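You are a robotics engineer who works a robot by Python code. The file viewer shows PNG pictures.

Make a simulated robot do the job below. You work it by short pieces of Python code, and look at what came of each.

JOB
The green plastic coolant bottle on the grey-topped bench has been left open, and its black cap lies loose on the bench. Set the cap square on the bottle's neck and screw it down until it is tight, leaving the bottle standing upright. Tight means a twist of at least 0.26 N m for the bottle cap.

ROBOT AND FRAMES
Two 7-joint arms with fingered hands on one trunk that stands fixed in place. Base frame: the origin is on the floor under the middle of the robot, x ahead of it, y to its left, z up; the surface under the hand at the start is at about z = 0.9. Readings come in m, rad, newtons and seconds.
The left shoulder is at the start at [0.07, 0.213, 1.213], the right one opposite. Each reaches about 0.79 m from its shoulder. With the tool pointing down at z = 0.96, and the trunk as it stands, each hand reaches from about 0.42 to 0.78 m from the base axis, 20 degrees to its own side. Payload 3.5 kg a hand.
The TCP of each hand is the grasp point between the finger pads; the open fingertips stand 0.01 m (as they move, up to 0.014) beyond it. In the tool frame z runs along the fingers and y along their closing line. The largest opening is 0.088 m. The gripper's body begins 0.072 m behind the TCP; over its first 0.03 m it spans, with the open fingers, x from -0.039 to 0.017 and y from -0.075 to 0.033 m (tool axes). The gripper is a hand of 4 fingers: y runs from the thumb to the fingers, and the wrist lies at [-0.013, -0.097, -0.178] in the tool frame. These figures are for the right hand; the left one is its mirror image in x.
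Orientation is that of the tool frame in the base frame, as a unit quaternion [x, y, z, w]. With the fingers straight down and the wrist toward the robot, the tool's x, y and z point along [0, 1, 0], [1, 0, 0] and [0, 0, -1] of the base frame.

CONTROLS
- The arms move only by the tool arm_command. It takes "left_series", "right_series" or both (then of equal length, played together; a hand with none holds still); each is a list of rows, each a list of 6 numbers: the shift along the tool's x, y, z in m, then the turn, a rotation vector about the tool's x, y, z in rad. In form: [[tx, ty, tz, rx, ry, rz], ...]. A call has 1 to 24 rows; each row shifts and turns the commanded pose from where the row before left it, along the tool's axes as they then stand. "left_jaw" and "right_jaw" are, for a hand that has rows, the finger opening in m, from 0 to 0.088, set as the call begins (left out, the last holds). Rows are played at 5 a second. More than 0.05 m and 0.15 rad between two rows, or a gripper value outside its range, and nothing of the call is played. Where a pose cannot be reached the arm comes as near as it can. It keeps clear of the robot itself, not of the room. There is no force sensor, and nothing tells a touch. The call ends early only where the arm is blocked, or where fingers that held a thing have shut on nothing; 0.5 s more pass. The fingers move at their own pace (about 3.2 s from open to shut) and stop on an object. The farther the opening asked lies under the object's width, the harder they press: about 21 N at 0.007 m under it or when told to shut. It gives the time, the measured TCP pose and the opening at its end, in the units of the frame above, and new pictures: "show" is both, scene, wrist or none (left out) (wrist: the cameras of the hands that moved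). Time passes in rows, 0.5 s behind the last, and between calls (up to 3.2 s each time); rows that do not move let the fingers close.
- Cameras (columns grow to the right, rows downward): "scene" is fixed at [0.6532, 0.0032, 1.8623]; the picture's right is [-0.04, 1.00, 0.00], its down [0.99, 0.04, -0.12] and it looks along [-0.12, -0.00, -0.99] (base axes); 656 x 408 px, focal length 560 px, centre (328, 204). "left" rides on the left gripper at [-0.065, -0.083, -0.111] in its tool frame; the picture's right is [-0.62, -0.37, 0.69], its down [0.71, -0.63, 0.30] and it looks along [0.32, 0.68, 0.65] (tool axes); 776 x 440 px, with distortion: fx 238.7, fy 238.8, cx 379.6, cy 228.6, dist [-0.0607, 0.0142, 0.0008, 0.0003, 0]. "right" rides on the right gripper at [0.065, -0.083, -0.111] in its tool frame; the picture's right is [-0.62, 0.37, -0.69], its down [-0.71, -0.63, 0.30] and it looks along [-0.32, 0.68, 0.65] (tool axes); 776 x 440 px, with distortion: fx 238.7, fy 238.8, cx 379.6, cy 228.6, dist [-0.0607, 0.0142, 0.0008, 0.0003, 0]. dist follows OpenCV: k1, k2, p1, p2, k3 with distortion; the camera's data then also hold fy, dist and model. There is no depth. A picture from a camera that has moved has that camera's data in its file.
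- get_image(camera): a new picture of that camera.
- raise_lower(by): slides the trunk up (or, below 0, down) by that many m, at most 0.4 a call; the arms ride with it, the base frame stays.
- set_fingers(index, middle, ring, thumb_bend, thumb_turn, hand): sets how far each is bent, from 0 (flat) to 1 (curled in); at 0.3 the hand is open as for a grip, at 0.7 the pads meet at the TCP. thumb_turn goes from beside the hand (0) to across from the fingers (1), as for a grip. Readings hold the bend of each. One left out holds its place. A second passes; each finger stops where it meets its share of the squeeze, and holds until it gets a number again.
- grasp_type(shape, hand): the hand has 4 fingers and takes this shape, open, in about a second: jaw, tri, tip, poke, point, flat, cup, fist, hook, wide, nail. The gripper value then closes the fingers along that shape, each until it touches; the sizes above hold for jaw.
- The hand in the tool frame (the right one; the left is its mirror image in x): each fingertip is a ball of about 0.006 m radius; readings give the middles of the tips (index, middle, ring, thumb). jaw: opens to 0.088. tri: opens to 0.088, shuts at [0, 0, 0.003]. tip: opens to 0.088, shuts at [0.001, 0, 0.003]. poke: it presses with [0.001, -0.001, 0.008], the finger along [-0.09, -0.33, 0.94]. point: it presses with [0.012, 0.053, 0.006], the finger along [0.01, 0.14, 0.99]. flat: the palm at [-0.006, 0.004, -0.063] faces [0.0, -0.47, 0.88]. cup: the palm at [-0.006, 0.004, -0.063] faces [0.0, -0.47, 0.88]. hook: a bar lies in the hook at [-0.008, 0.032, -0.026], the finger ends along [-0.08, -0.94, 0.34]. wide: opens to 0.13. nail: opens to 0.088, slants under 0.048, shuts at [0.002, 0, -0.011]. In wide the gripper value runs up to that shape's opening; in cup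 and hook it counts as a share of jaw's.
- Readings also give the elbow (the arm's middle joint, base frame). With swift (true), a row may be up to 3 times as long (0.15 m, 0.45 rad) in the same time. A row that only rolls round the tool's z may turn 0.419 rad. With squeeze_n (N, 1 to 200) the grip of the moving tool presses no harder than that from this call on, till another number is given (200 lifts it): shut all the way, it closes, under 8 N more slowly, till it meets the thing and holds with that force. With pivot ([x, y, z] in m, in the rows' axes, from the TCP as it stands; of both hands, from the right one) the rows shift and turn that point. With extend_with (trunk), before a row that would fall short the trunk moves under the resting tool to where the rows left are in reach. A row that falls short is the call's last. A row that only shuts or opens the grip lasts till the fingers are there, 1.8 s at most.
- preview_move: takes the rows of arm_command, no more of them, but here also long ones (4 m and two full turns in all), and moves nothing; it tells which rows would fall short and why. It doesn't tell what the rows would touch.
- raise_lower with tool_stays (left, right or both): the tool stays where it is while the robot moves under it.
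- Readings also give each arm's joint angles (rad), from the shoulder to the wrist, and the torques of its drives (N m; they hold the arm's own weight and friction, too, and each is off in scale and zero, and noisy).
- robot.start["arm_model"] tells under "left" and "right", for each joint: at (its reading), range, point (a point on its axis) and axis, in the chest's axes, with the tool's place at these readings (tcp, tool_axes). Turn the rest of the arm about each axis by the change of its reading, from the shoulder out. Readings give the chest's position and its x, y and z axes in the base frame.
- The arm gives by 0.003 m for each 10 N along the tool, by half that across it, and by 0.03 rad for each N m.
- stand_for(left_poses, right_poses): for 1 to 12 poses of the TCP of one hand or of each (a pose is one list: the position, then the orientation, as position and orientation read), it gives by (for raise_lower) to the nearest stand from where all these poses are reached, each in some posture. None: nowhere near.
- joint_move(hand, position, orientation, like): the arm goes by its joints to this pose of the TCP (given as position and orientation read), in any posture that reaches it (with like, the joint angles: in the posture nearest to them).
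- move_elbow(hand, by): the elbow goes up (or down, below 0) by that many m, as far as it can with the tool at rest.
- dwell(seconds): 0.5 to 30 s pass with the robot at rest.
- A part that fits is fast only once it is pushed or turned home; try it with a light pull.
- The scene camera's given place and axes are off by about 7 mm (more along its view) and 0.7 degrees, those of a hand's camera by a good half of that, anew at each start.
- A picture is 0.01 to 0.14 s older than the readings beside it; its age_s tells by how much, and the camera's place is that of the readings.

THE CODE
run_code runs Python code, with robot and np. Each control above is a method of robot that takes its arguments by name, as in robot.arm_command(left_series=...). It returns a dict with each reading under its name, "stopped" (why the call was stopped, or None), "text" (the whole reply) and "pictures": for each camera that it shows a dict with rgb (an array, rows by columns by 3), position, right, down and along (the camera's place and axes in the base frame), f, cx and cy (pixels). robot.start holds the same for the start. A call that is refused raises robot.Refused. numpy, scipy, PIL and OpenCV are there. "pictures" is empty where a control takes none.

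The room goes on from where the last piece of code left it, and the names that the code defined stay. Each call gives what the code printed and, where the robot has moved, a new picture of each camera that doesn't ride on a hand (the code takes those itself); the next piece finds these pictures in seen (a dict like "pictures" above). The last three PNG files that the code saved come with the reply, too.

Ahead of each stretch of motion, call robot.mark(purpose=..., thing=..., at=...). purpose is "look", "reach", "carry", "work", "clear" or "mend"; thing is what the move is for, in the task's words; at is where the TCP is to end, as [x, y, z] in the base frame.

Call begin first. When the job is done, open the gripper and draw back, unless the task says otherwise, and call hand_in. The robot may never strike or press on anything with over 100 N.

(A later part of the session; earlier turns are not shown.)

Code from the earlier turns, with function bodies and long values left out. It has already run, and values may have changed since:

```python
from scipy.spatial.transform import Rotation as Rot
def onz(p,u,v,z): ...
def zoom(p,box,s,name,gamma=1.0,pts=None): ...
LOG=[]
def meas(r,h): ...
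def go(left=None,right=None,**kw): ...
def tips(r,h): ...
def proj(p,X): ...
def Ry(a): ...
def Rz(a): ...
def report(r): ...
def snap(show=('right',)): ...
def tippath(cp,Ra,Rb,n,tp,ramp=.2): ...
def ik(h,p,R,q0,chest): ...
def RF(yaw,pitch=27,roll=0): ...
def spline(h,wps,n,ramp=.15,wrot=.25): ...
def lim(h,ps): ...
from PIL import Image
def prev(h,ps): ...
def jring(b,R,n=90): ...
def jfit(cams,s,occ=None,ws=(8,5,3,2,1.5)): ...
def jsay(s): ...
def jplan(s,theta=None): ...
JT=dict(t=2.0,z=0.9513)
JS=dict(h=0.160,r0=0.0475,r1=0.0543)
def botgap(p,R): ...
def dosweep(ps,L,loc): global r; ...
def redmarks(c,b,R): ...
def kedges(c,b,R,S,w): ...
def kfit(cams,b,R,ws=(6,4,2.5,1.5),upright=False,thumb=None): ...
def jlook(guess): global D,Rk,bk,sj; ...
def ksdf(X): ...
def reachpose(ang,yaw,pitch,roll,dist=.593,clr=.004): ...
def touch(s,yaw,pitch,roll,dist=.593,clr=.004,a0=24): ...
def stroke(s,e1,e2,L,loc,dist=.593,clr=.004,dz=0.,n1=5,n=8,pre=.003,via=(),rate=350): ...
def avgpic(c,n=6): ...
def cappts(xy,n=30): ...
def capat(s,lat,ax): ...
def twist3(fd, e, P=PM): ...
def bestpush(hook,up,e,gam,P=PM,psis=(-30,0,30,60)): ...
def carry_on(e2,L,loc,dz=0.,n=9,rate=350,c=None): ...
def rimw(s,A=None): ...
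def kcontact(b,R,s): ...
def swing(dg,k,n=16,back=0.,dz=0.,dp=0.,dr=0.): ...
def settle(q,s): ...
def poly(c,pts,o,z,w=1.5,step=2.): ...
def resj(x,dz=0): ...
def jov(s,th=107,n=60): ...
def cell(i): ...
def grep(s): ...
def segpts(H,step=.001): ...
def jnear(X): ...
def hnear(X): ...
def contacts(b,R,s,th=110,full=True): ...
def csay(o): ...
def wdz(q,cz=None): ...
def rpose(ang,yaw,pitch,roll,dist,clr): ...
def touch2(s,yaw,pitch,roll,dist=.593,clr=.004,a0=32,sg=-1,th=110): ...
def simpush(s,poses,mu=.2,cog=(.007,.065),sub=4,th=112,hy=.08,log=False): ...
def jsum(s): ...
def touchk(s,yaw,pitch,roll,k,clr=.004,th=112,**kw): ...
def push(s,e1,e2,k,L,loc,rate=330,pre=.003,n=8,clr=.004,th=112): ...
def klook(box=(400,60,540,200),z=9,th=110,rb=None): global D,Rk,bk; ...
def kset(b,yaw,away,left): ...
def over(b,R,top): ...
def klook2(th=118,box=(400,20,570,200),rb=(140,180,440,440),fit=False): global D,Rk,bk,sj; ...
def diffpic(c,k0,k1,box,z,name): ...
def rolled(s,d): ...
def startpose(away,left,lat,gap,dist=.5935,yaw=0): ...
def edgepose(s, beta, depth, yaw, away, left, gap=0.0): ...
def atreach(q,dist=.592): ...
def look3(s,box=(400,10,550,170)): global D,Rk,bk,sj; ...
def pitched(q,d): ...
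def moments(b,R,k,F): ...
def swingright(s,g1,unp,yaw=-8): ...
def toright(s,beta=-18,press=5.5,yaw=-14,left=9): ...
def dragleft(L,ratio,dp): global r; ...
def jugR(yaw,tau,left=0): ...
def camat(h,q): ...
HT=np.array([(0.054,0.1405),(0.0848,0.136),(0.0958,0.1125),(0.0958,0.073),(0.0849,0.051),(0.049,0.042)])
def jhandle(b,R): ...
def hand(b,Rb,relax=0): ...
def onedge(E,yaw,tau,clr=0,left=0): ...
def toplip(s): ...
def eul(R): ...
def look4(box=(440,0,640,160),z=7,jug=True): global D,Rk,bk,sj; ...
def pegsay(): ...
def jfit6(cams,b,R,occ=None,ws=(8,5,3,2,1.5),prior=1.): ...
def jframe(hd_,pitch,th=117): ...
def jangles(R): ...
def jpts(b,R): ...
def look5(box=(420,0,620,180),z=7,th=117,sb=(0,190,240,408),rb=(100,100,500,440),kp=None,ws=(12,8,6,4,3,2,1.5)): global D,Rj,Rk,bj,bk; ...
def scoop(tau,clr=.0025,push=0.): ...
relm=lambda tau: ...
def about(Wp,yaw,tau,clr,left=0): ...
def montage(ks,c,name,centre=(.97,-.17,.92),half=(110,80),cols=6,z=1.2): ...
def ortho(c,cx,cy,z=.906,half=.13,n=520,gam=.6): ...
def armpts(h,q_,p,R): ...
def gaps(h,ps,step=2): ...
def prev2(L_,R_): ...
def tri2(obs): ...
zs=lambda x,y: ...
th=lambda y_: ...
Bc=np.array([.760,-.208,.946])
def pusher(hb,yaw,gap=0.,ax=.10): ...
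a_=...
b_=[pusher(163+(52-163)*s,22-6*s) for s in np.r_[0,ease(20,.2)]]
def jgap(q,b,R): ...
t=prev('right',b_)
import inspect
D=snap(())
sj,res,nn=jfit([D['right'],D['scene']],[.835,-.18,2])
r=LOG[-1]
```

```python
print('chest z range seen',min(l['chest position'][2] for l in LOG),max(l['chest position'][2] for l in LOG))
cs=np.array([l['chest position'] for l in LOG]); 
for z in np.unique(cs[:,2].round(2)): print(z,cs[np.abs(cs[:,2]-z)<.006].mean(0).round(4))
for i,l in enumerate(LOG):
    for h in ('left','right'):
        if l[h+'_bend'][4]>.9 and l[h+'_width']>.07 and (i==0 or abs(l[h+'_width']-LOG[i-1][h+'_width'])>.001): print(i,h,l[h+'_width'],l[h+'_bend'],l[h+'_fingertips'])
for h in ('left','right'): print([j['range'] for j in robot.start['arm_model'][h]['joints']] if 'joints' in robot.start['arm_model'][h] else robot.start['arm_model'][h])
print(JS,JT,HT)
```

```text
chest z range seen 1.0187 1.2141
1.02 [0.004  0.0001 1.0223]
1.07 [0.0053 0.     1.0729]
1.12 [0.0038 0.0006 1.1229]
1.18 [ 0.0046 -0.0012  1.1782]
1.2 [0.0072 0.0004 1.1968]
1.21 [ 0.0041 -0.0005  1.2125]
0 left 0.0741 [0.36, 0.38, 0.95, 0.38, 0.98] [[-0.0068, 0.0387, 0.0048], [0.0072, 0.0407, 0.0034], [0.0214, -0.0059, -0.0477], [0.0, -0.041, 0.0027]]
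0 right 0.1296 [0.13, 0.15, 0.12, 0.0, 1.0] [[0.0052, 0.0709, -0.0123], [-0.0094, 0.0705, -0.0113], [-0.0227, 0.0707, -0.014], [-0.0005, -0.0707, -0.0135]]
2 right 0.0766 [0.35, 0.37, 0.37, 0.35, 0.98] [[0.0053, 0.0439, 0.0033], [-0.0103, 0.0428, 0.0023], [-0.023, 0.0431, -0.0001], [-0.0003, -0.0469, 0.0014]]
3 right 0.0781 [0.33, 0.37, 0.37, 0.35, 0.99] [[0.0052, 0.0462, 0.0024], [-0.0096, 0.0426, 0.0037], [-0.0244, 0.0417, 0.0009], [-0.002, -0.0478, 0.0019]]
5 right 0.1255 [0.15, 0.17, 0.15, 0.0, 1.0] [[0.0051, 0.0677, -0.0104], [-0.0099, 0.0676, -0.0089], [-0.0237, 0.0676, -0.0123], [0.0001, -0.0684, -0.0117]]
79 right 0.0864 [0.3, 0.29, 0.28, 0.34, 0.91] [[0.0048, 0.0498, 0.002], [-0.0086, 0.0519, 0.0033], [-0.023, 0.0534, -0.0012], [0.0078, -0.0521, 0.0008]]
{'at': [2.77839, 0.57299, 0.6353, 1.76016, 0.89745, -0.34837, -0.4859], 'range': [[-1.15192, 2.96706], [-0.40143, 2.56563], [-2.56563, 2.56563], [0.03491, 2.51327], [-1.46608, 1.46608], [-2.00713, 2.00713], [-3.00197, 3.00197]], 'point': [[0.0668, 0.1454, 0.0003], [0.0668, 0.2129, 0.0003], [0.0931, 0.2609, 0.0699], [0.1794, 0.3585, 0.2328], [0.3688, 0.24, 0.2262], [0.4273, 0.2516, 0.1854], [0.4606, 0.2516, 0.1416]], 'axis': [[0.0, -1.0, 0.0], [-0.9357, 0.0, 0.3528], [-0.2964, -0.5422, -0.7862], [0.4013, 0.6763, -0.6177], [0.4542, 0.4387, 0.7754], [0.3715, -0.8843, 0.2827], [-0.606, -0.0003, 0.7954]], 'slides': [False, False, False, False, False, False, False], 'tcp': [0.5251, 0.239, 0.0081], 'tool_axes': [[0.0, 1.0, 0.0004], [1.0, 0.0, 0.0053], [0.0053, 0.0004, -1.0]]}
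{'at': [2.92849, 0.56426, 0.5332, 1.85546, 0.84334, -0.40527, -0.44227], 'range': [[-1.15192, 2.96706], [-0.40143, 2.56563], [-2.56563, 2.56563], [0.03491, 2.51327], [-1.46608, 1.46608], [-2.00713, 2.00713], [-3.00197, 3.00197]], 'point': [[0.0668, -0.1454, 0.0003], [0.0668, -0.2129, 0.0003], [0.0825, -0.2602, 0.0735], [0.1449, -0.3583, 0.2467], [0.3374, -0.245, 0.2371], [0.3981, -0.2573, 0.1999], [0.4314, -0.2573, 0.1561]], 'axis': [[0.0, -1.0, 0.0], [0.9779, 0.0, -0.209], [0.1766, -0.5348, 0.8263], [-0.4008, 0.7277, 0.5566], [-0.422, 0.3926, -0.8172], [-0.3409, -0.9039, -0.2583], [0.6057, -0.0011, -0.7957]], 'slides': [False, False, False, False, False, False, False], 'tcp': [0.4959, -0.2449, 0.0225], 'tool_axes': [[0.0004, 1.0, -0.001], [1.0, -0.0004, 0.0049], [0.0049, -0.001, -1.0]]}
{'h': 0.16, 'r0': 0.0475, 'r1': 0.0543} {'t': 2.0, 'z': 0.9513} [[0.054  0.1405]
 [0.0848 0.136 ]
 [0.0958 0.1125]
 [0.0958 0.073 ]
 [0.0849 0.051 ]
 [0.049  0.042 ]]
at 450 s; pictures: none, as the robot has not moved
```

```python
def xg(bxy,h,zg=.06,p=40,dz=0):
    R=RF(h-90,p,2.4); return np.array([bxy[0],bxy[1],.948+dz])+zg*R[:,0]+.001*R[:,2],R
def bg(bxy,h,p0=6,off=.014,dep=.012):
    R=RF(h,90-p0); ax=Rz(h)@Ry(-2.4)[:,0]; return np.array([bxy[0],bxy[1],.948])+dep*ax-off*R[:,1]+.005*R[:,2],R
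def pq(q): return list(map(float,q[0]))+list(map(float,Rot.from_matrix(q[1]).as_quat()))
print(xg((.84,-.168),93))
print(robot.stand_for(right_poses=[pq((np.array([.45,-.25,.30]),RF(0,20)))])['text'][:300])
print(robot.stand_for(right_poses=[pq((np.array([.45,-.25,.15]),RF(0,20)))])['text'][:300])
q0=np.array(LOG[-1]['right_joint angles'])
for cz_ in (1.123,1.05):
  for zg in (.05,.065):
    for p in (35,40,45):
        q=xg(sj[:2],93.2,zg,p); print(cz_,zg,p,round(wdz(q,cz_),4),ik('right',*q,q0,[.004,0,cz_]))
qs=[np.array([2.4,.6,.8,1.8,.5,0,-.5]),np.array([1.5,.9,.9,1.8,0,0,-.5]),np.array([1.,.4,.6,1.9,0,0,-.5])]
def best(h,q,cz_):
    o=[ik(h,*q,s,[.004,0,cz_]) for s in qs]; return min(o,key=lambda a:a[1])
for y in (-.15,-.22,-.28):
    for h in (30,45,60):
        print(y,h,'lay',*best('right',xg((.472,y),h),1.2),'base',*best('right',bg((.472,y),h),1.2))
```

```text
(array([ 0.8375, -0.1081,  0.9497]), array([[-0.0523,  0.7664,  0.6402],
       [ 0.9978,  0.0132,  0.0657],
       [ 0.0419,  0.6422, -0.7654]]))
by: -0.3
by: -0.5
1.123 0.05 35 0.5978 (array([ 1.52, -0.14, -0.26,  0.2 ,  0.  , -0.07,  0.31]), np.float64(0.0167))
1.123 0.05 40 0.5933 (array([ 1.56, -0.02,  0.61,  0.37,  0.09,  0.17, -0.55]), np.float64(0.0))
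1.123 0.05 45 0.5908 (array([ 1.56,  0.01,  0.59,  0.46,  0.02,  0.31, -0.55]), np.float64(0.0))
1.123 0.065 35 0.5987 (array([ 1.52, -0.18, -0.4 ,  0.2 ,  0.  , -0.08,  0.46]), np.float64(0.0254))
1.123 0.065 40 0.5943 (array([ 1.54, -0.06,  0.62,  0.32,  0.11,  0.16, -0.55]), np.float64(0.0))
1.123 0.065 45 0.5918 (array([ 1.55, -0.03,  0.61,  0.43,  0.04,  0.31, -0.55]), np.float64(0.0))
1.05 0.05 35 0.5919 (array([ 1.72, -0.04,  0.57,  0.37,  0.22, -0.05, -0.48]), np.float64(0.0))
1.05 0.05 40 0.5854 (array([ 1.76,  0.02,  0.63,  0.55,  0.17,  0.15, -0.53]), np.float64(0.0))
1.05 0.05 45 0.5808 (array([ 1.76,  0.06,  0.62,  0.64,  0.1 ,  0.3 , -0.54]), np.float64(0.0))
1.05 0.065 35 0.593 (array([ 1.71, -0.09,  0.51,  0.31,  0.23, -0.08, -0.42]), np.float64(0.0))
1.05 0.065 40 0.5865 (array([ 1.75, -0.01,  0.64,  0.52,  0.2 ,  0.15, -0.52]), np.float64(0.0))
1.05 0.065 45 0.5819 (array([ 1.76,  0.02,  0.64,  0.62,  0.13,  0.3 , -0.54]), np.float64(0.0))
-0.15 30 lay [ 1.99 -0.4   0.6   1.59  1.47  0.01  1.24] 0.2985 base [ 0.61  0.75  1.36  1.52 -1.47 -0.3  -2.1 ] 0.0
-0.15 45 lay [ 2.01 -0.4   0.63  1.77  1.47  0.21  1.28] 0.2424 base [ 0.71  0.76  1.26  1.37 -1.47 -0.46 -1.8 ] 0.0
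-0.15 60 lay [ 1.29  0.46  1.27  2.05  0.    2.01 -1.09] 0.0961 base [ 0.7   0.71  1.37  1.14 -1.47 -0.72 -1.46] 0.0
-0.22 30 lay [ 1.95 -0.4   0.44  1.65  1.47  0.02  1.33] 0.1435 base [ 0.52  0.87  1.49  1.45 -1.47 -0.4  -1.91] 0.0
-0.22 45 lay [ 1.98 -0.4   0.46  1.87  1.47  0.25  1.43] 0.1173 base [ 0.57  0.85  1.5   1.25 -1.47 -0.62 -1.59] 0.0
-0.22 60 lay [ 1.37  0.61  1.15  2.13 -0.    2.01 -1.01] 0.0017 base [ 0.51  0.72  1.8   0.96 -1.46 -1.02 -1.21] 0.0
-0.28 30 lay [ 1.88 -0.4   0.27  1.69  1.47  0.05  1.43] 0.0088 base [ 0.42  0.93  1.67  1.32 -1.47 -0.51 -1.72] 0.0
-0.28 45 lay [ 1.92 -0.4   0.28  1.93  1.47  0.32  1.57] 0.0146 base [ 0.42  0.85  1.82  1.07 -1.47 -0.82 -1.37] 0.0
-0.28 60 lay [ 1.53  0.77  0.95  2.2  -0.02  1.88 -0.93] 0.0 base [ 0.28  0.74  2.41  1.03 -0.92 -1.38 -1.47] 0.0
at 450 s; pictures: scene
```

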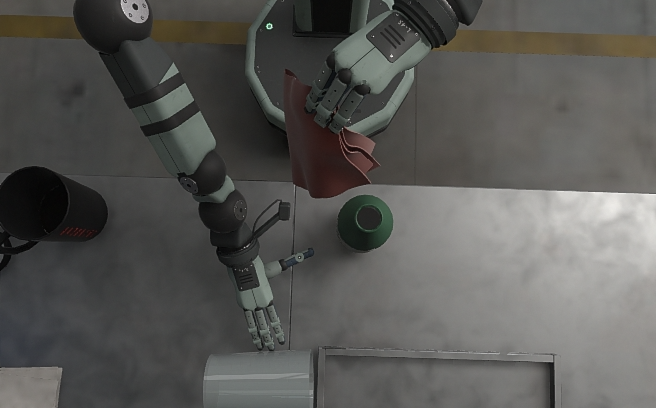

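```python
SHOW=['right']
XG=xg(sj[:2],93.2,.07,42,.002); XG=(XG[0]-.002*XG[1][:,2],XG[1]); PRE=(XG[0]-.07*XG[1][:,2],XG[1])
ps=spline('right',[(np.array([.70,-.088,.95]),RF(13,24,3)),(np.array([.74,-.095,.99]),RF(7,34,2.6)),PRE],9)
print(lim('right',ps),gaps('right',ps)); print(prev('right',ps+[((PRE[0]+XG[0])/2,XG[1]),XG]),wdz(XG,1.123))
robot.mark(purpose='mend',thing='clear jug, to fetch the cap with it',at=list(map(float,XG[0])))
r=go(right=ps)
r=robot.grasp_type(shape='wide',hand='right'); LOG.append(r); report(r)
```

```text
(np.float64(0.022), np.float64(0.072)) ('bottle 0.053 black 0.159 table 0.045 ikerr -0.000', array([ 1.92,  0.14,  0.63,  1.08,  0.18,  0.51, -0.49]))
every row is in reach
 0.5915416337273979
t 452.9 stopped None chest [0.0038, 0.0015, 1.1244]
right [ 0.7893 -0.1024  1.0055] err mm [ 0.2  0.2 -0.1] rot [-0.0005 -0.004   0.0024] w 0.135 bend [0.05, 0.08, 0.08, 0.06, 0.02]
   tips [[0.0101, 0.0765, -0.0146], [-0.0086, 0.0802, -0.0073], [-0.0266, 0.0741, -0.0126], [0.0905, -0.036, -0.0741]]
   q [1.92, 0.148, 0.639, 1.077, 0.173, 0.513, -0.503] tau [17.22, 1.13, 3.43, -4.09, -0.72, 0.75, 0.04]
t 453.9 stopped None chest [0.0039, 0.0014, 1.1244]
right [ 0.7894 -0.1026  1.0054] err mm [ 0.3  0.  -0.2] rot [ 0.0016 -0.0034  0.0047] w 0.129 bend [0.12, 0.15, 0.11, 0.0, 0.92]
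   tips [[0.0049, 0.0713, -0.0135], [-0.0085, 0.0714, -0.0112], [-0.0234, 0.0735, -0.0142], [0.008, -0.0717, -0.0109]]
   q [1.922, 0.148, 0.639, 1.079, 0.173, 0.513, -0.503] tau [17.11, 1.13, 3.76, -4.26, -0.55, 0.7, -0.02]
at 454 s; pictures: scene
```

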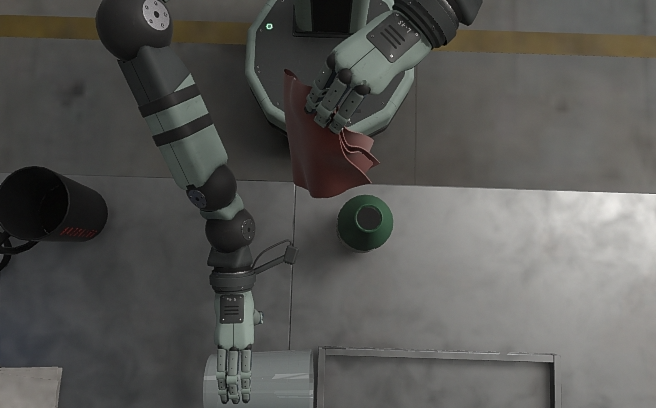

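```python
r=robot.get_image(camera='right'); LOG.append(r) if 'right_width' in r else None; print(r.get('right_bend'),r.get('right_fingertips'))
D=snap(())
sj,res,nn=jfit([D['right'],D['scene']],sj); print(sj,res,nn,jsay(sj))
zoom(D['scene'],(0,0,656,408),2,'a.png',0.7,proj(D['scene'],jov(sj)))
zoom(D['right'],(0,0,776,440),2,'b.png',0.7,proj(D['right'],jov(sj)))
```

```text
None None
[ 0.8402 -0.1664  2.4885] 0.36 [128, 68] ('base', array([ 0.8402, -0.1664]), 'gam 2.5', 'mouth', array([ 0.8333, -0.0067]), 'near rim', array([ 0.779, -0.009]))
at 454 s; pictures: a.png, b.png
```

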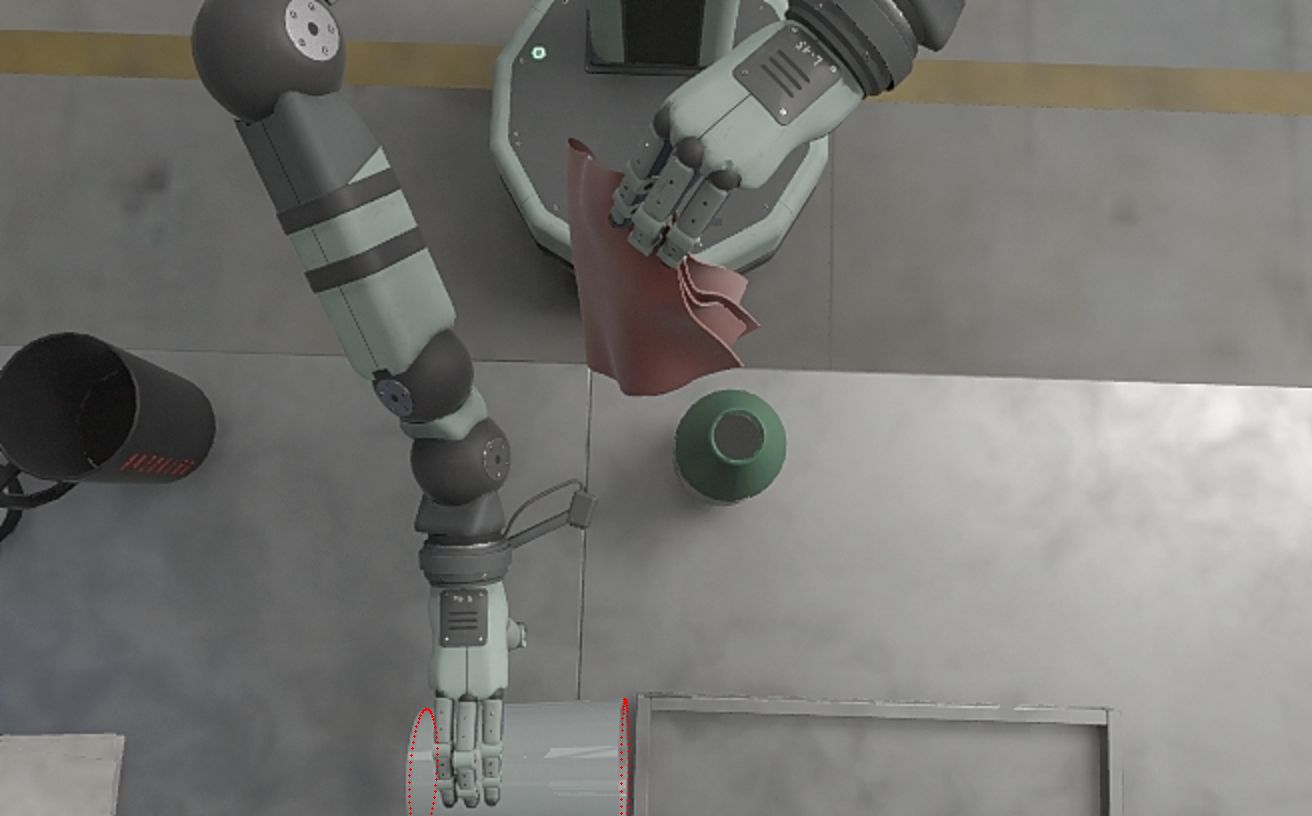

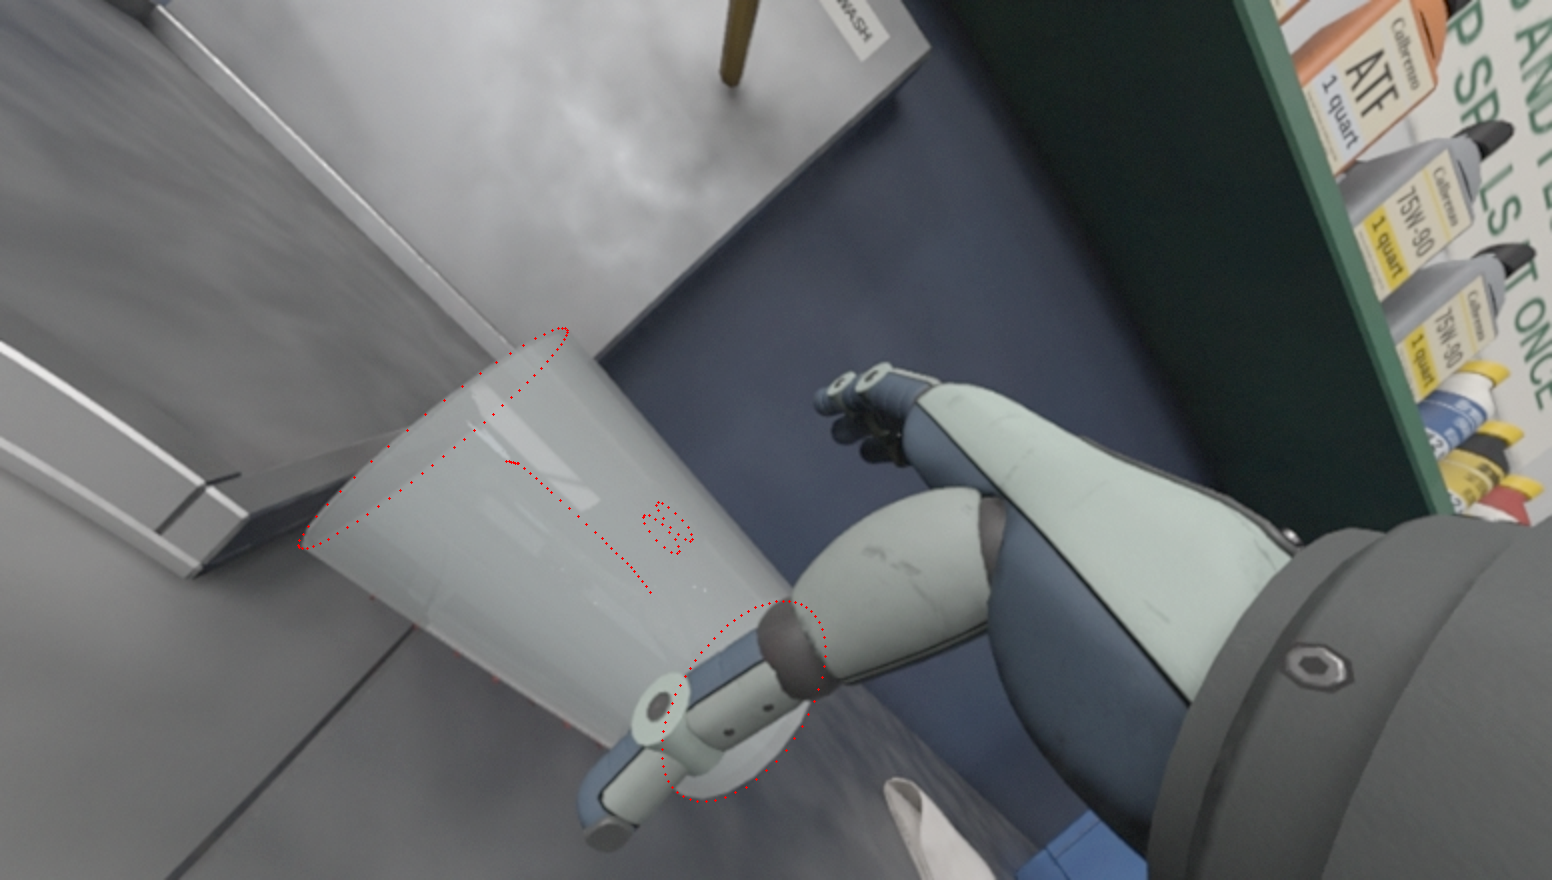

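```python
pm,Rm=meas(LOG[-1],'right'); c=D['right']
def ontool(c,u,v,x,pm,Rm):
    a=onz(c,u,v,c['position'][2]-.1); d=(a-c['position'])@Rm; o=(c['position']-pm)@Rm
    return o+d*(x-o[0])/d[0]
for nm,(u,v,x) in dict(tMCP=(790,655,.002),tIP=(658,707,.006),ttip=(605,835,0),mi1=(793,592,0),mi2=(825,535,0),mi3=(880,500,0),pi1=(755,628,0),pi2=(680,678,0),iPIP=(878,376,.012),iDIP=(842,386,.012),itip=(826,403,.005),iM=(903,440,.005),iM2=(912,468,0)).items():
    q=ontool(c,u/2,v/2,x,pm,Rm); print(nm,q.round(4),np.hypot(*q[1:]).round(4))
```

```text
tMCP [ 0.002  -0.0334 -0.0312] 0.0458
tIP [ 0.006  -0.0489  0.0014] 0.0489
ttip [ 0.     -0.0748  0.0063] 0.0751
mi1 [ 0.     -0.0139 -0.0221] 0.0261
mi2 [ 0.     0.005 -0.026] 0.0265
mi3 [ 0.      0.0135 -0.042 ] 0.0441
pi1 [ 0.     -0.0239 -0.0133] 0.0274
pi2 [ 0.     -0.0379  0.0082] 0.0388
iPIP [ 0.012   0.0647 -0.0373] 0.0746
iDIP [ 0.012   0.0711 -0.02  ] 0.0738
itip [ 0.005   0.0797 -0.0043] 0.0798
iM [ 0.005   0.0306 -0.0489] 0.0577
iM2 [ 0.      0.0233 -0.0501] 0.0552
at 454 s; pictures: none, as the robot has not moved
```

```python
XG=xg(sj[:2],92.6,.07,42,.001); XG=(XG[0]-.001*XG[1][:,2],XG[1])
ps=spline('right',[XG],7,.3); print(prev('right',ps),wdz(XG,1.124))
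r=go(right=ps)
if not r['stopped']: r=go(right=[XG],right_jaw=.08,squeeze_n=12)
D=snap(())
zoom(D['right'],(0,0,776,440),2,'b.png',0.7,proj(D['right'],jov(sj)))
```

```text
every row is in reach
 0.5934911773719164
t 456.1 stopped None chest [0.0033, 0.0002, 1.1217]
right [ 0.84   -0.0961  0.953 ] err mm [3.  0.4 1.1] rot [-0.0008 -0.0026 -0.0024] w 0.1298 bend [0.13, 0.15, 0.12, 0.0, 1.0]
   tips [[0.0049, 0.0713, -0.0135], [-0.0085, 0.0714, -0.0112], [-0.0227, 0.0722, -0.0143], [0.0006, -0.0711, -0.0129]]
   q [1.482, -0.117, 0.607, 0.185, 0.11, 0.143, -0.548] tau [17.96, 0.98, 1.33, -4.63, -0.72, 0.77, 0.03]
t 457.7 stopped None chest [0.003, 0.0017, 1.1217]
right [ 0.8396 -0.0968  0.9551] err mm [ 2.6 -0.3  3.2] rot [-0.0001 -0.0094 -0.0038] w 0.0996 bend [0.28, 0.27, 0.27, 0.13, 0.98]
   tips [[0.005, 0.0538, -0.0015], [-0.0091, 0.0543, 0.0005], [-0.0229, 0.054, -0.0011], [0.0002, -0.054, -0.0009]]
   q [1.484, -0.115, 0.606, 0.185, 0.106, 0.145, -0.548] tau [15.22, 0.5, 1.17, -3.45, -0.24, -0.13, 0.02]
at 458 s; pictures: scene, b.png
```

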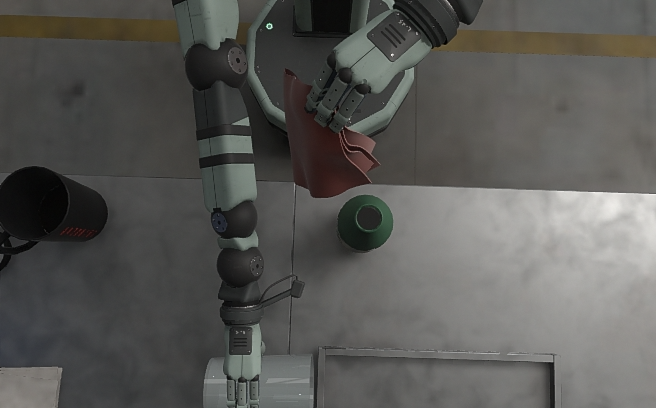

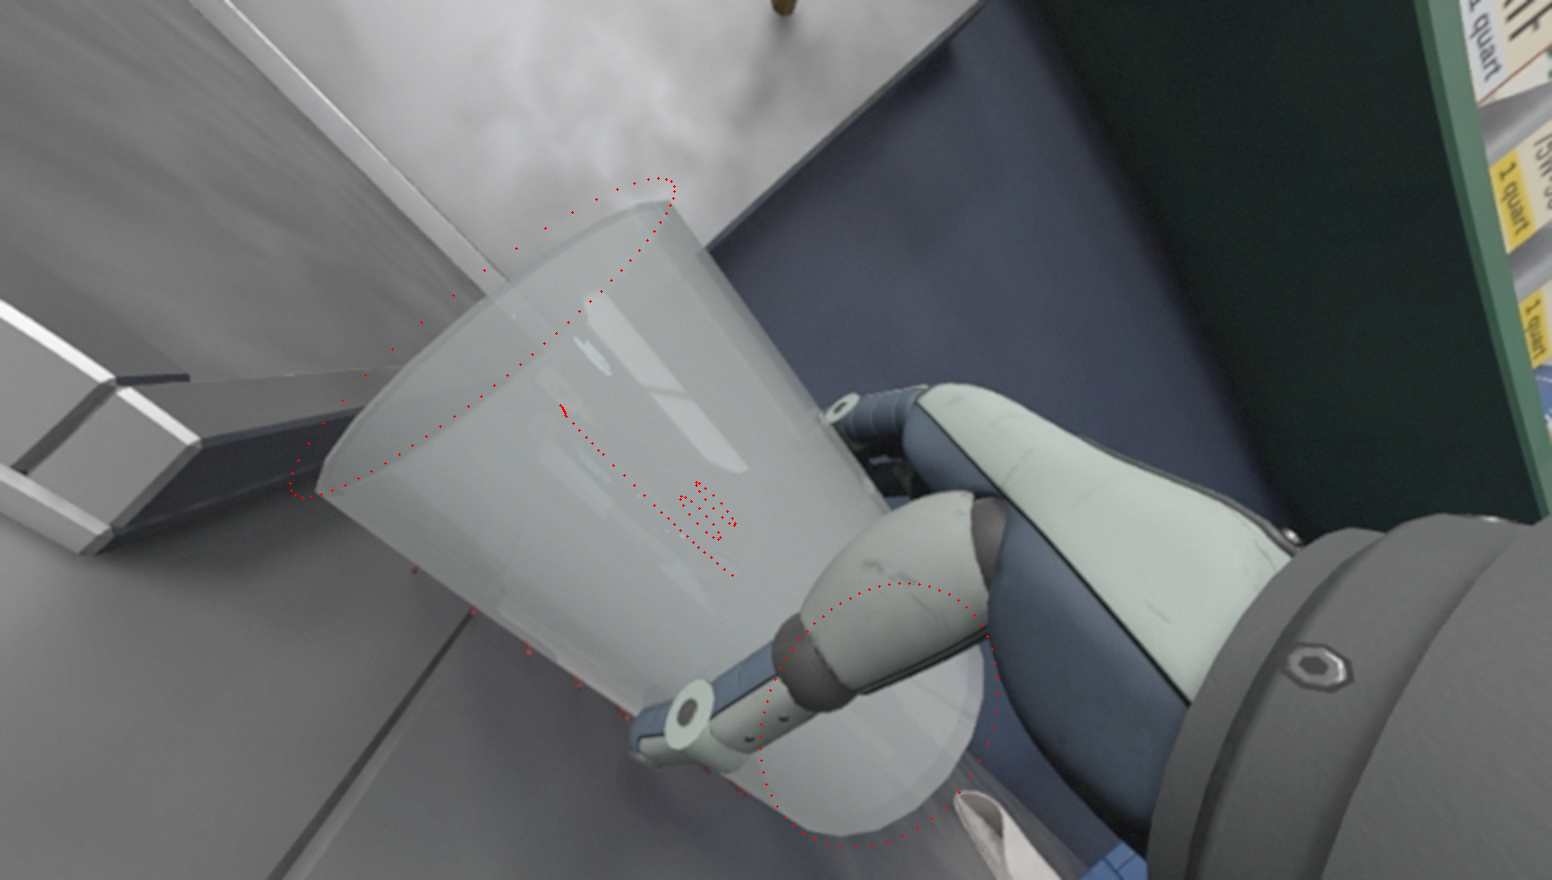

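```python
sj,res,nn=jfit([D['right'],D['scene']],sj+[.006,0,0]); print(sj,res,nn,jsay(sj))
bj,Rj=jplan(sj,117); bj,Rj,res,nn=jfit6([D['right'],D['scene']],bj,Rj,ws=(4,3,2,1.5)); print(bj,Rj[:,2],res,nn)
pm,Rm=meas(LOG[-1],'right'); bt=(bj-pm)@Rm; Rt_=Rm.T@Rj; print(bt,Rt_[:,2],bt-Rt_[:,2]*bt[0]/Rt_[0,2])
zoom(D['right'],(0,0,776,440),2,'b.png',0.7,proj(D['right'],jring(bj,Rj,50)))
print(tips(LOG[-1],'right'))
```

```text
[ 0.8458 -0.1674  3.296 ] 0.87 [96, 61] ('base', array([ 0.8458, -0.1674]), 'gam 3.3', 'mouth', array([ 0.8366, -0.0077]), 'near rim', array([ 0.7824, -0.0109]))
[ 0.8456 -0.1676  0.9461] [-0.0428  0.9983  0.0407] 0.49 [122, 65]
[-0.0713 -0.0018  0.0065] [ 1.     -0.0012 -0.0001] [ 0.     -0.0019  0.0065]
[[ 0.878  -0.0917  0.9928]
 [ 0.8804 -0.1057  0.991 ]
 [ 0.8796 -0.1196  0.9914]
 [ 0.7992 -0.0968  0.9193]]
at 458 s; pictures: b.png
```

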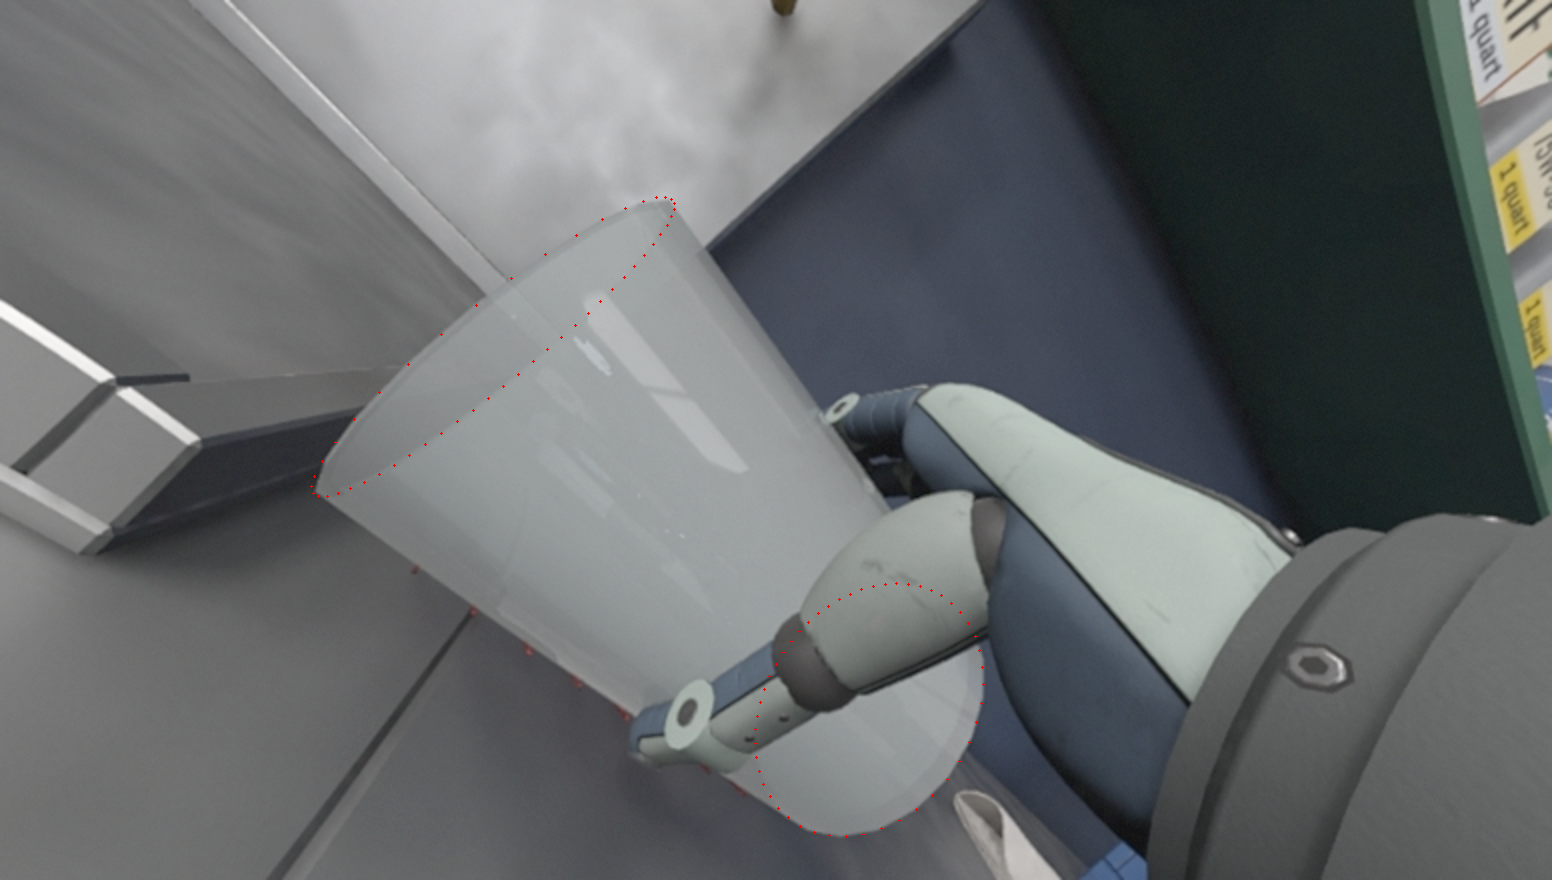

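```python
zq=XG[0][2]+.002
ps=spline('right',[(np.array([.80,-.112,zq]),RF(2,42,2.4)),(np.array([.655,-.17,zq]),RF(0,42,2.4))],13,.25)
print(lim('right',ps),gaps('right',ps),prev('right',ps))
robot.mark(purpose='mend',thing='clear jug, to fetch the cap with it',at=[.655,-.17,.97])
r=go(right=ps)
def jin(h='right',cams=('right','scene'),ws=(5,3,2,1.5),b=None,R=None):
    global D,bj,Rj,bt,Rt_
    D=snap(()); pm,Rm=meas(LOG[-1],h); bj,Rj,res,nn=jfit6([D[c] for c in cams],pm+Rm@bt if b is None else b,Rm@Rt_ if R is None else R,ws=ws); bt=(bj-pm)@Rm; Rt_=Rm.T@Rj
    print('jug',bj,Rj[:,2],res,nn,'in tool',bt,Rt_[:,2])
jin()
zoom(D['right'],(0,0,776,440),2,'b.png',0.7,proj(D['right'],jring(bj,Rj,50)))
```

```text
(np.float64(0.02), np.float64(0.005)) ('bottle 0.078 black 0.146 table 0.061 ikerr -0.932', array([ 1.73, -0.24,  1.14,  0.03,  1.28,  0.05, -1.05])) every row is in reach

t 461.5 stopped None chest [0.0038, -0.0011, 1.1224]
right [ 0.6543 -0.1695  0.9575] err mm [-0.7  0.5  3.6] rot [ 0.0041 -0.0067  0.0024] w 0.0954 bend [0.27, 0.27, 0.28, 0.2, 0.97]
   tips [[0.0055, 0.0538, 0.0008], [-0.0082, 0.0542, 0.0025], [-0.0231, 0.0527, -0.0012], [0.0002, -0.054, -0.0009]]
   q [2.086, 0.478, 0.52, 1.836, 0.009, 1.009, -0.637] tau [11.4, -0.22, 3.44, -1.05, -0.17, 0.01, 0.02]
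jug [ 0.6594 -0.2388  0.9478] [-0.0013  0.9993  0.0372] 0.58 [126, 74] in tool [-0.0696 -0.0008  0.0081] [ 1.     -0.0049  0.0075]
at 461 s; pictures: scene, b.png
```

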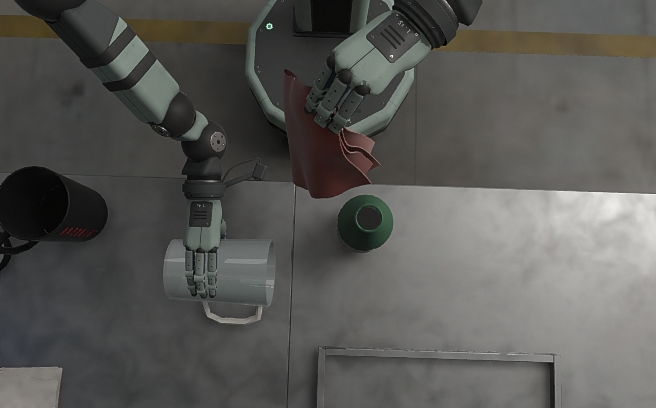

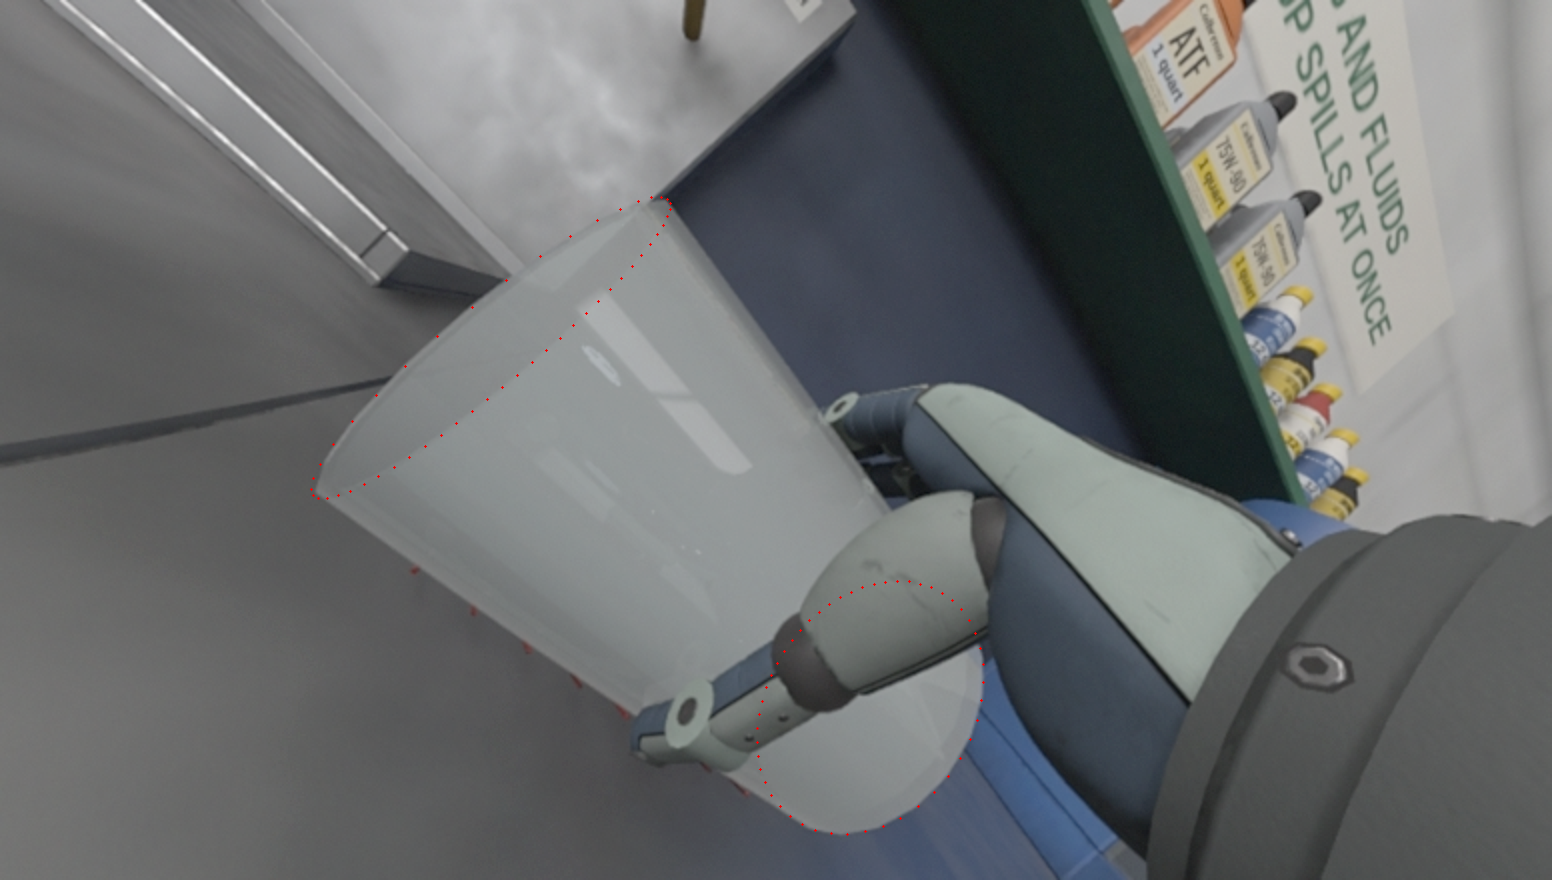

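```python
ps=spline('right',[(np.array([.645,-.17,zq+.022]),RF(0,42,2.4))],4,.3)
r=go(right=ps); jin(); A1=D['right']['rgb'].astype(int)
r=robot.dwell(seconds=4); LOG.append(r); report(r); jin(); A2=D['right']['rgb'].astype(int)
Image.fromarray(np.clip(128+4*(A2-A1),0,255).astype(np.uint8)).resize((1552,880)).save('a.png')
zoom(D['right'],(0,0,776,440),2,'b.png',0.7,proj(D['right'],jring(bj,Rj,50)))
```

```text
t 462.8 stopped None chest [0.0043, -0.0014, 1.1223]
right [ 0.6462 -0.1702  0.9736] err mm [ 1.2 -0.2 -2.3] rot [ 0.0067 -0.0005  0.0035] w 0.0961 bend [0.28, 0.28, 0.29, 0.18, 0.97]
   tips [[0.0055, 0.0538, 0.0008], [-0.0089, 0.0546, 0.0012], [-0.0235, 0.052, 0.0001], [0.0002, -0.0546, -0.0009]]
   q [2.142, 0.518, 0.555, 1.897, 0.091, 1.0, -0.616] tau [13.2, -0.7, 5.53, -2.88, -0.75, 0.82, 0.05]
jug [ 0.6481 -0.24    0.9645] [0.0083 0.9988 0.0492] 0.54 [125, 74] in tool [-0.0701 -0.0026  0.0053] [0.9999 0.0092 0.0075]
t 467.2 stopped None chest [0.0042, -0.0014, 1.1224]
right [ 0.6461 -0.1703  0.9734] err mm [ 1.1 -0.3 -2.5] rot [ 0.0073 -0.0009  0.0022] w 0.0966 bend [0.29, 0.28, 0.29, 0.19, 0.97]
   tips [[0.0047, 0.0527, 0.0001], [-0.0097, 0.0543, 0.0014], [-0.0235, 0.052, 0.0001], [0.0, -0.0545, -0.0015]]
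   q [2.14, 0.518, 0.555, 1.897, 0.089, 1.002, -0.616] tau [13.7, -0.71, 5.3, -2.72, -0.78, 0.8, 0.04]
jug [ 0.6477 -0.2404  0.9653] [0.0181 0.9993 0.0313] 0.5 [125, 77] in tool [-0.0705 -0.002   0.0044] [0.9996 0.0031 0.0269]
at 467 s; pictures: scene, a.png, b.png
```

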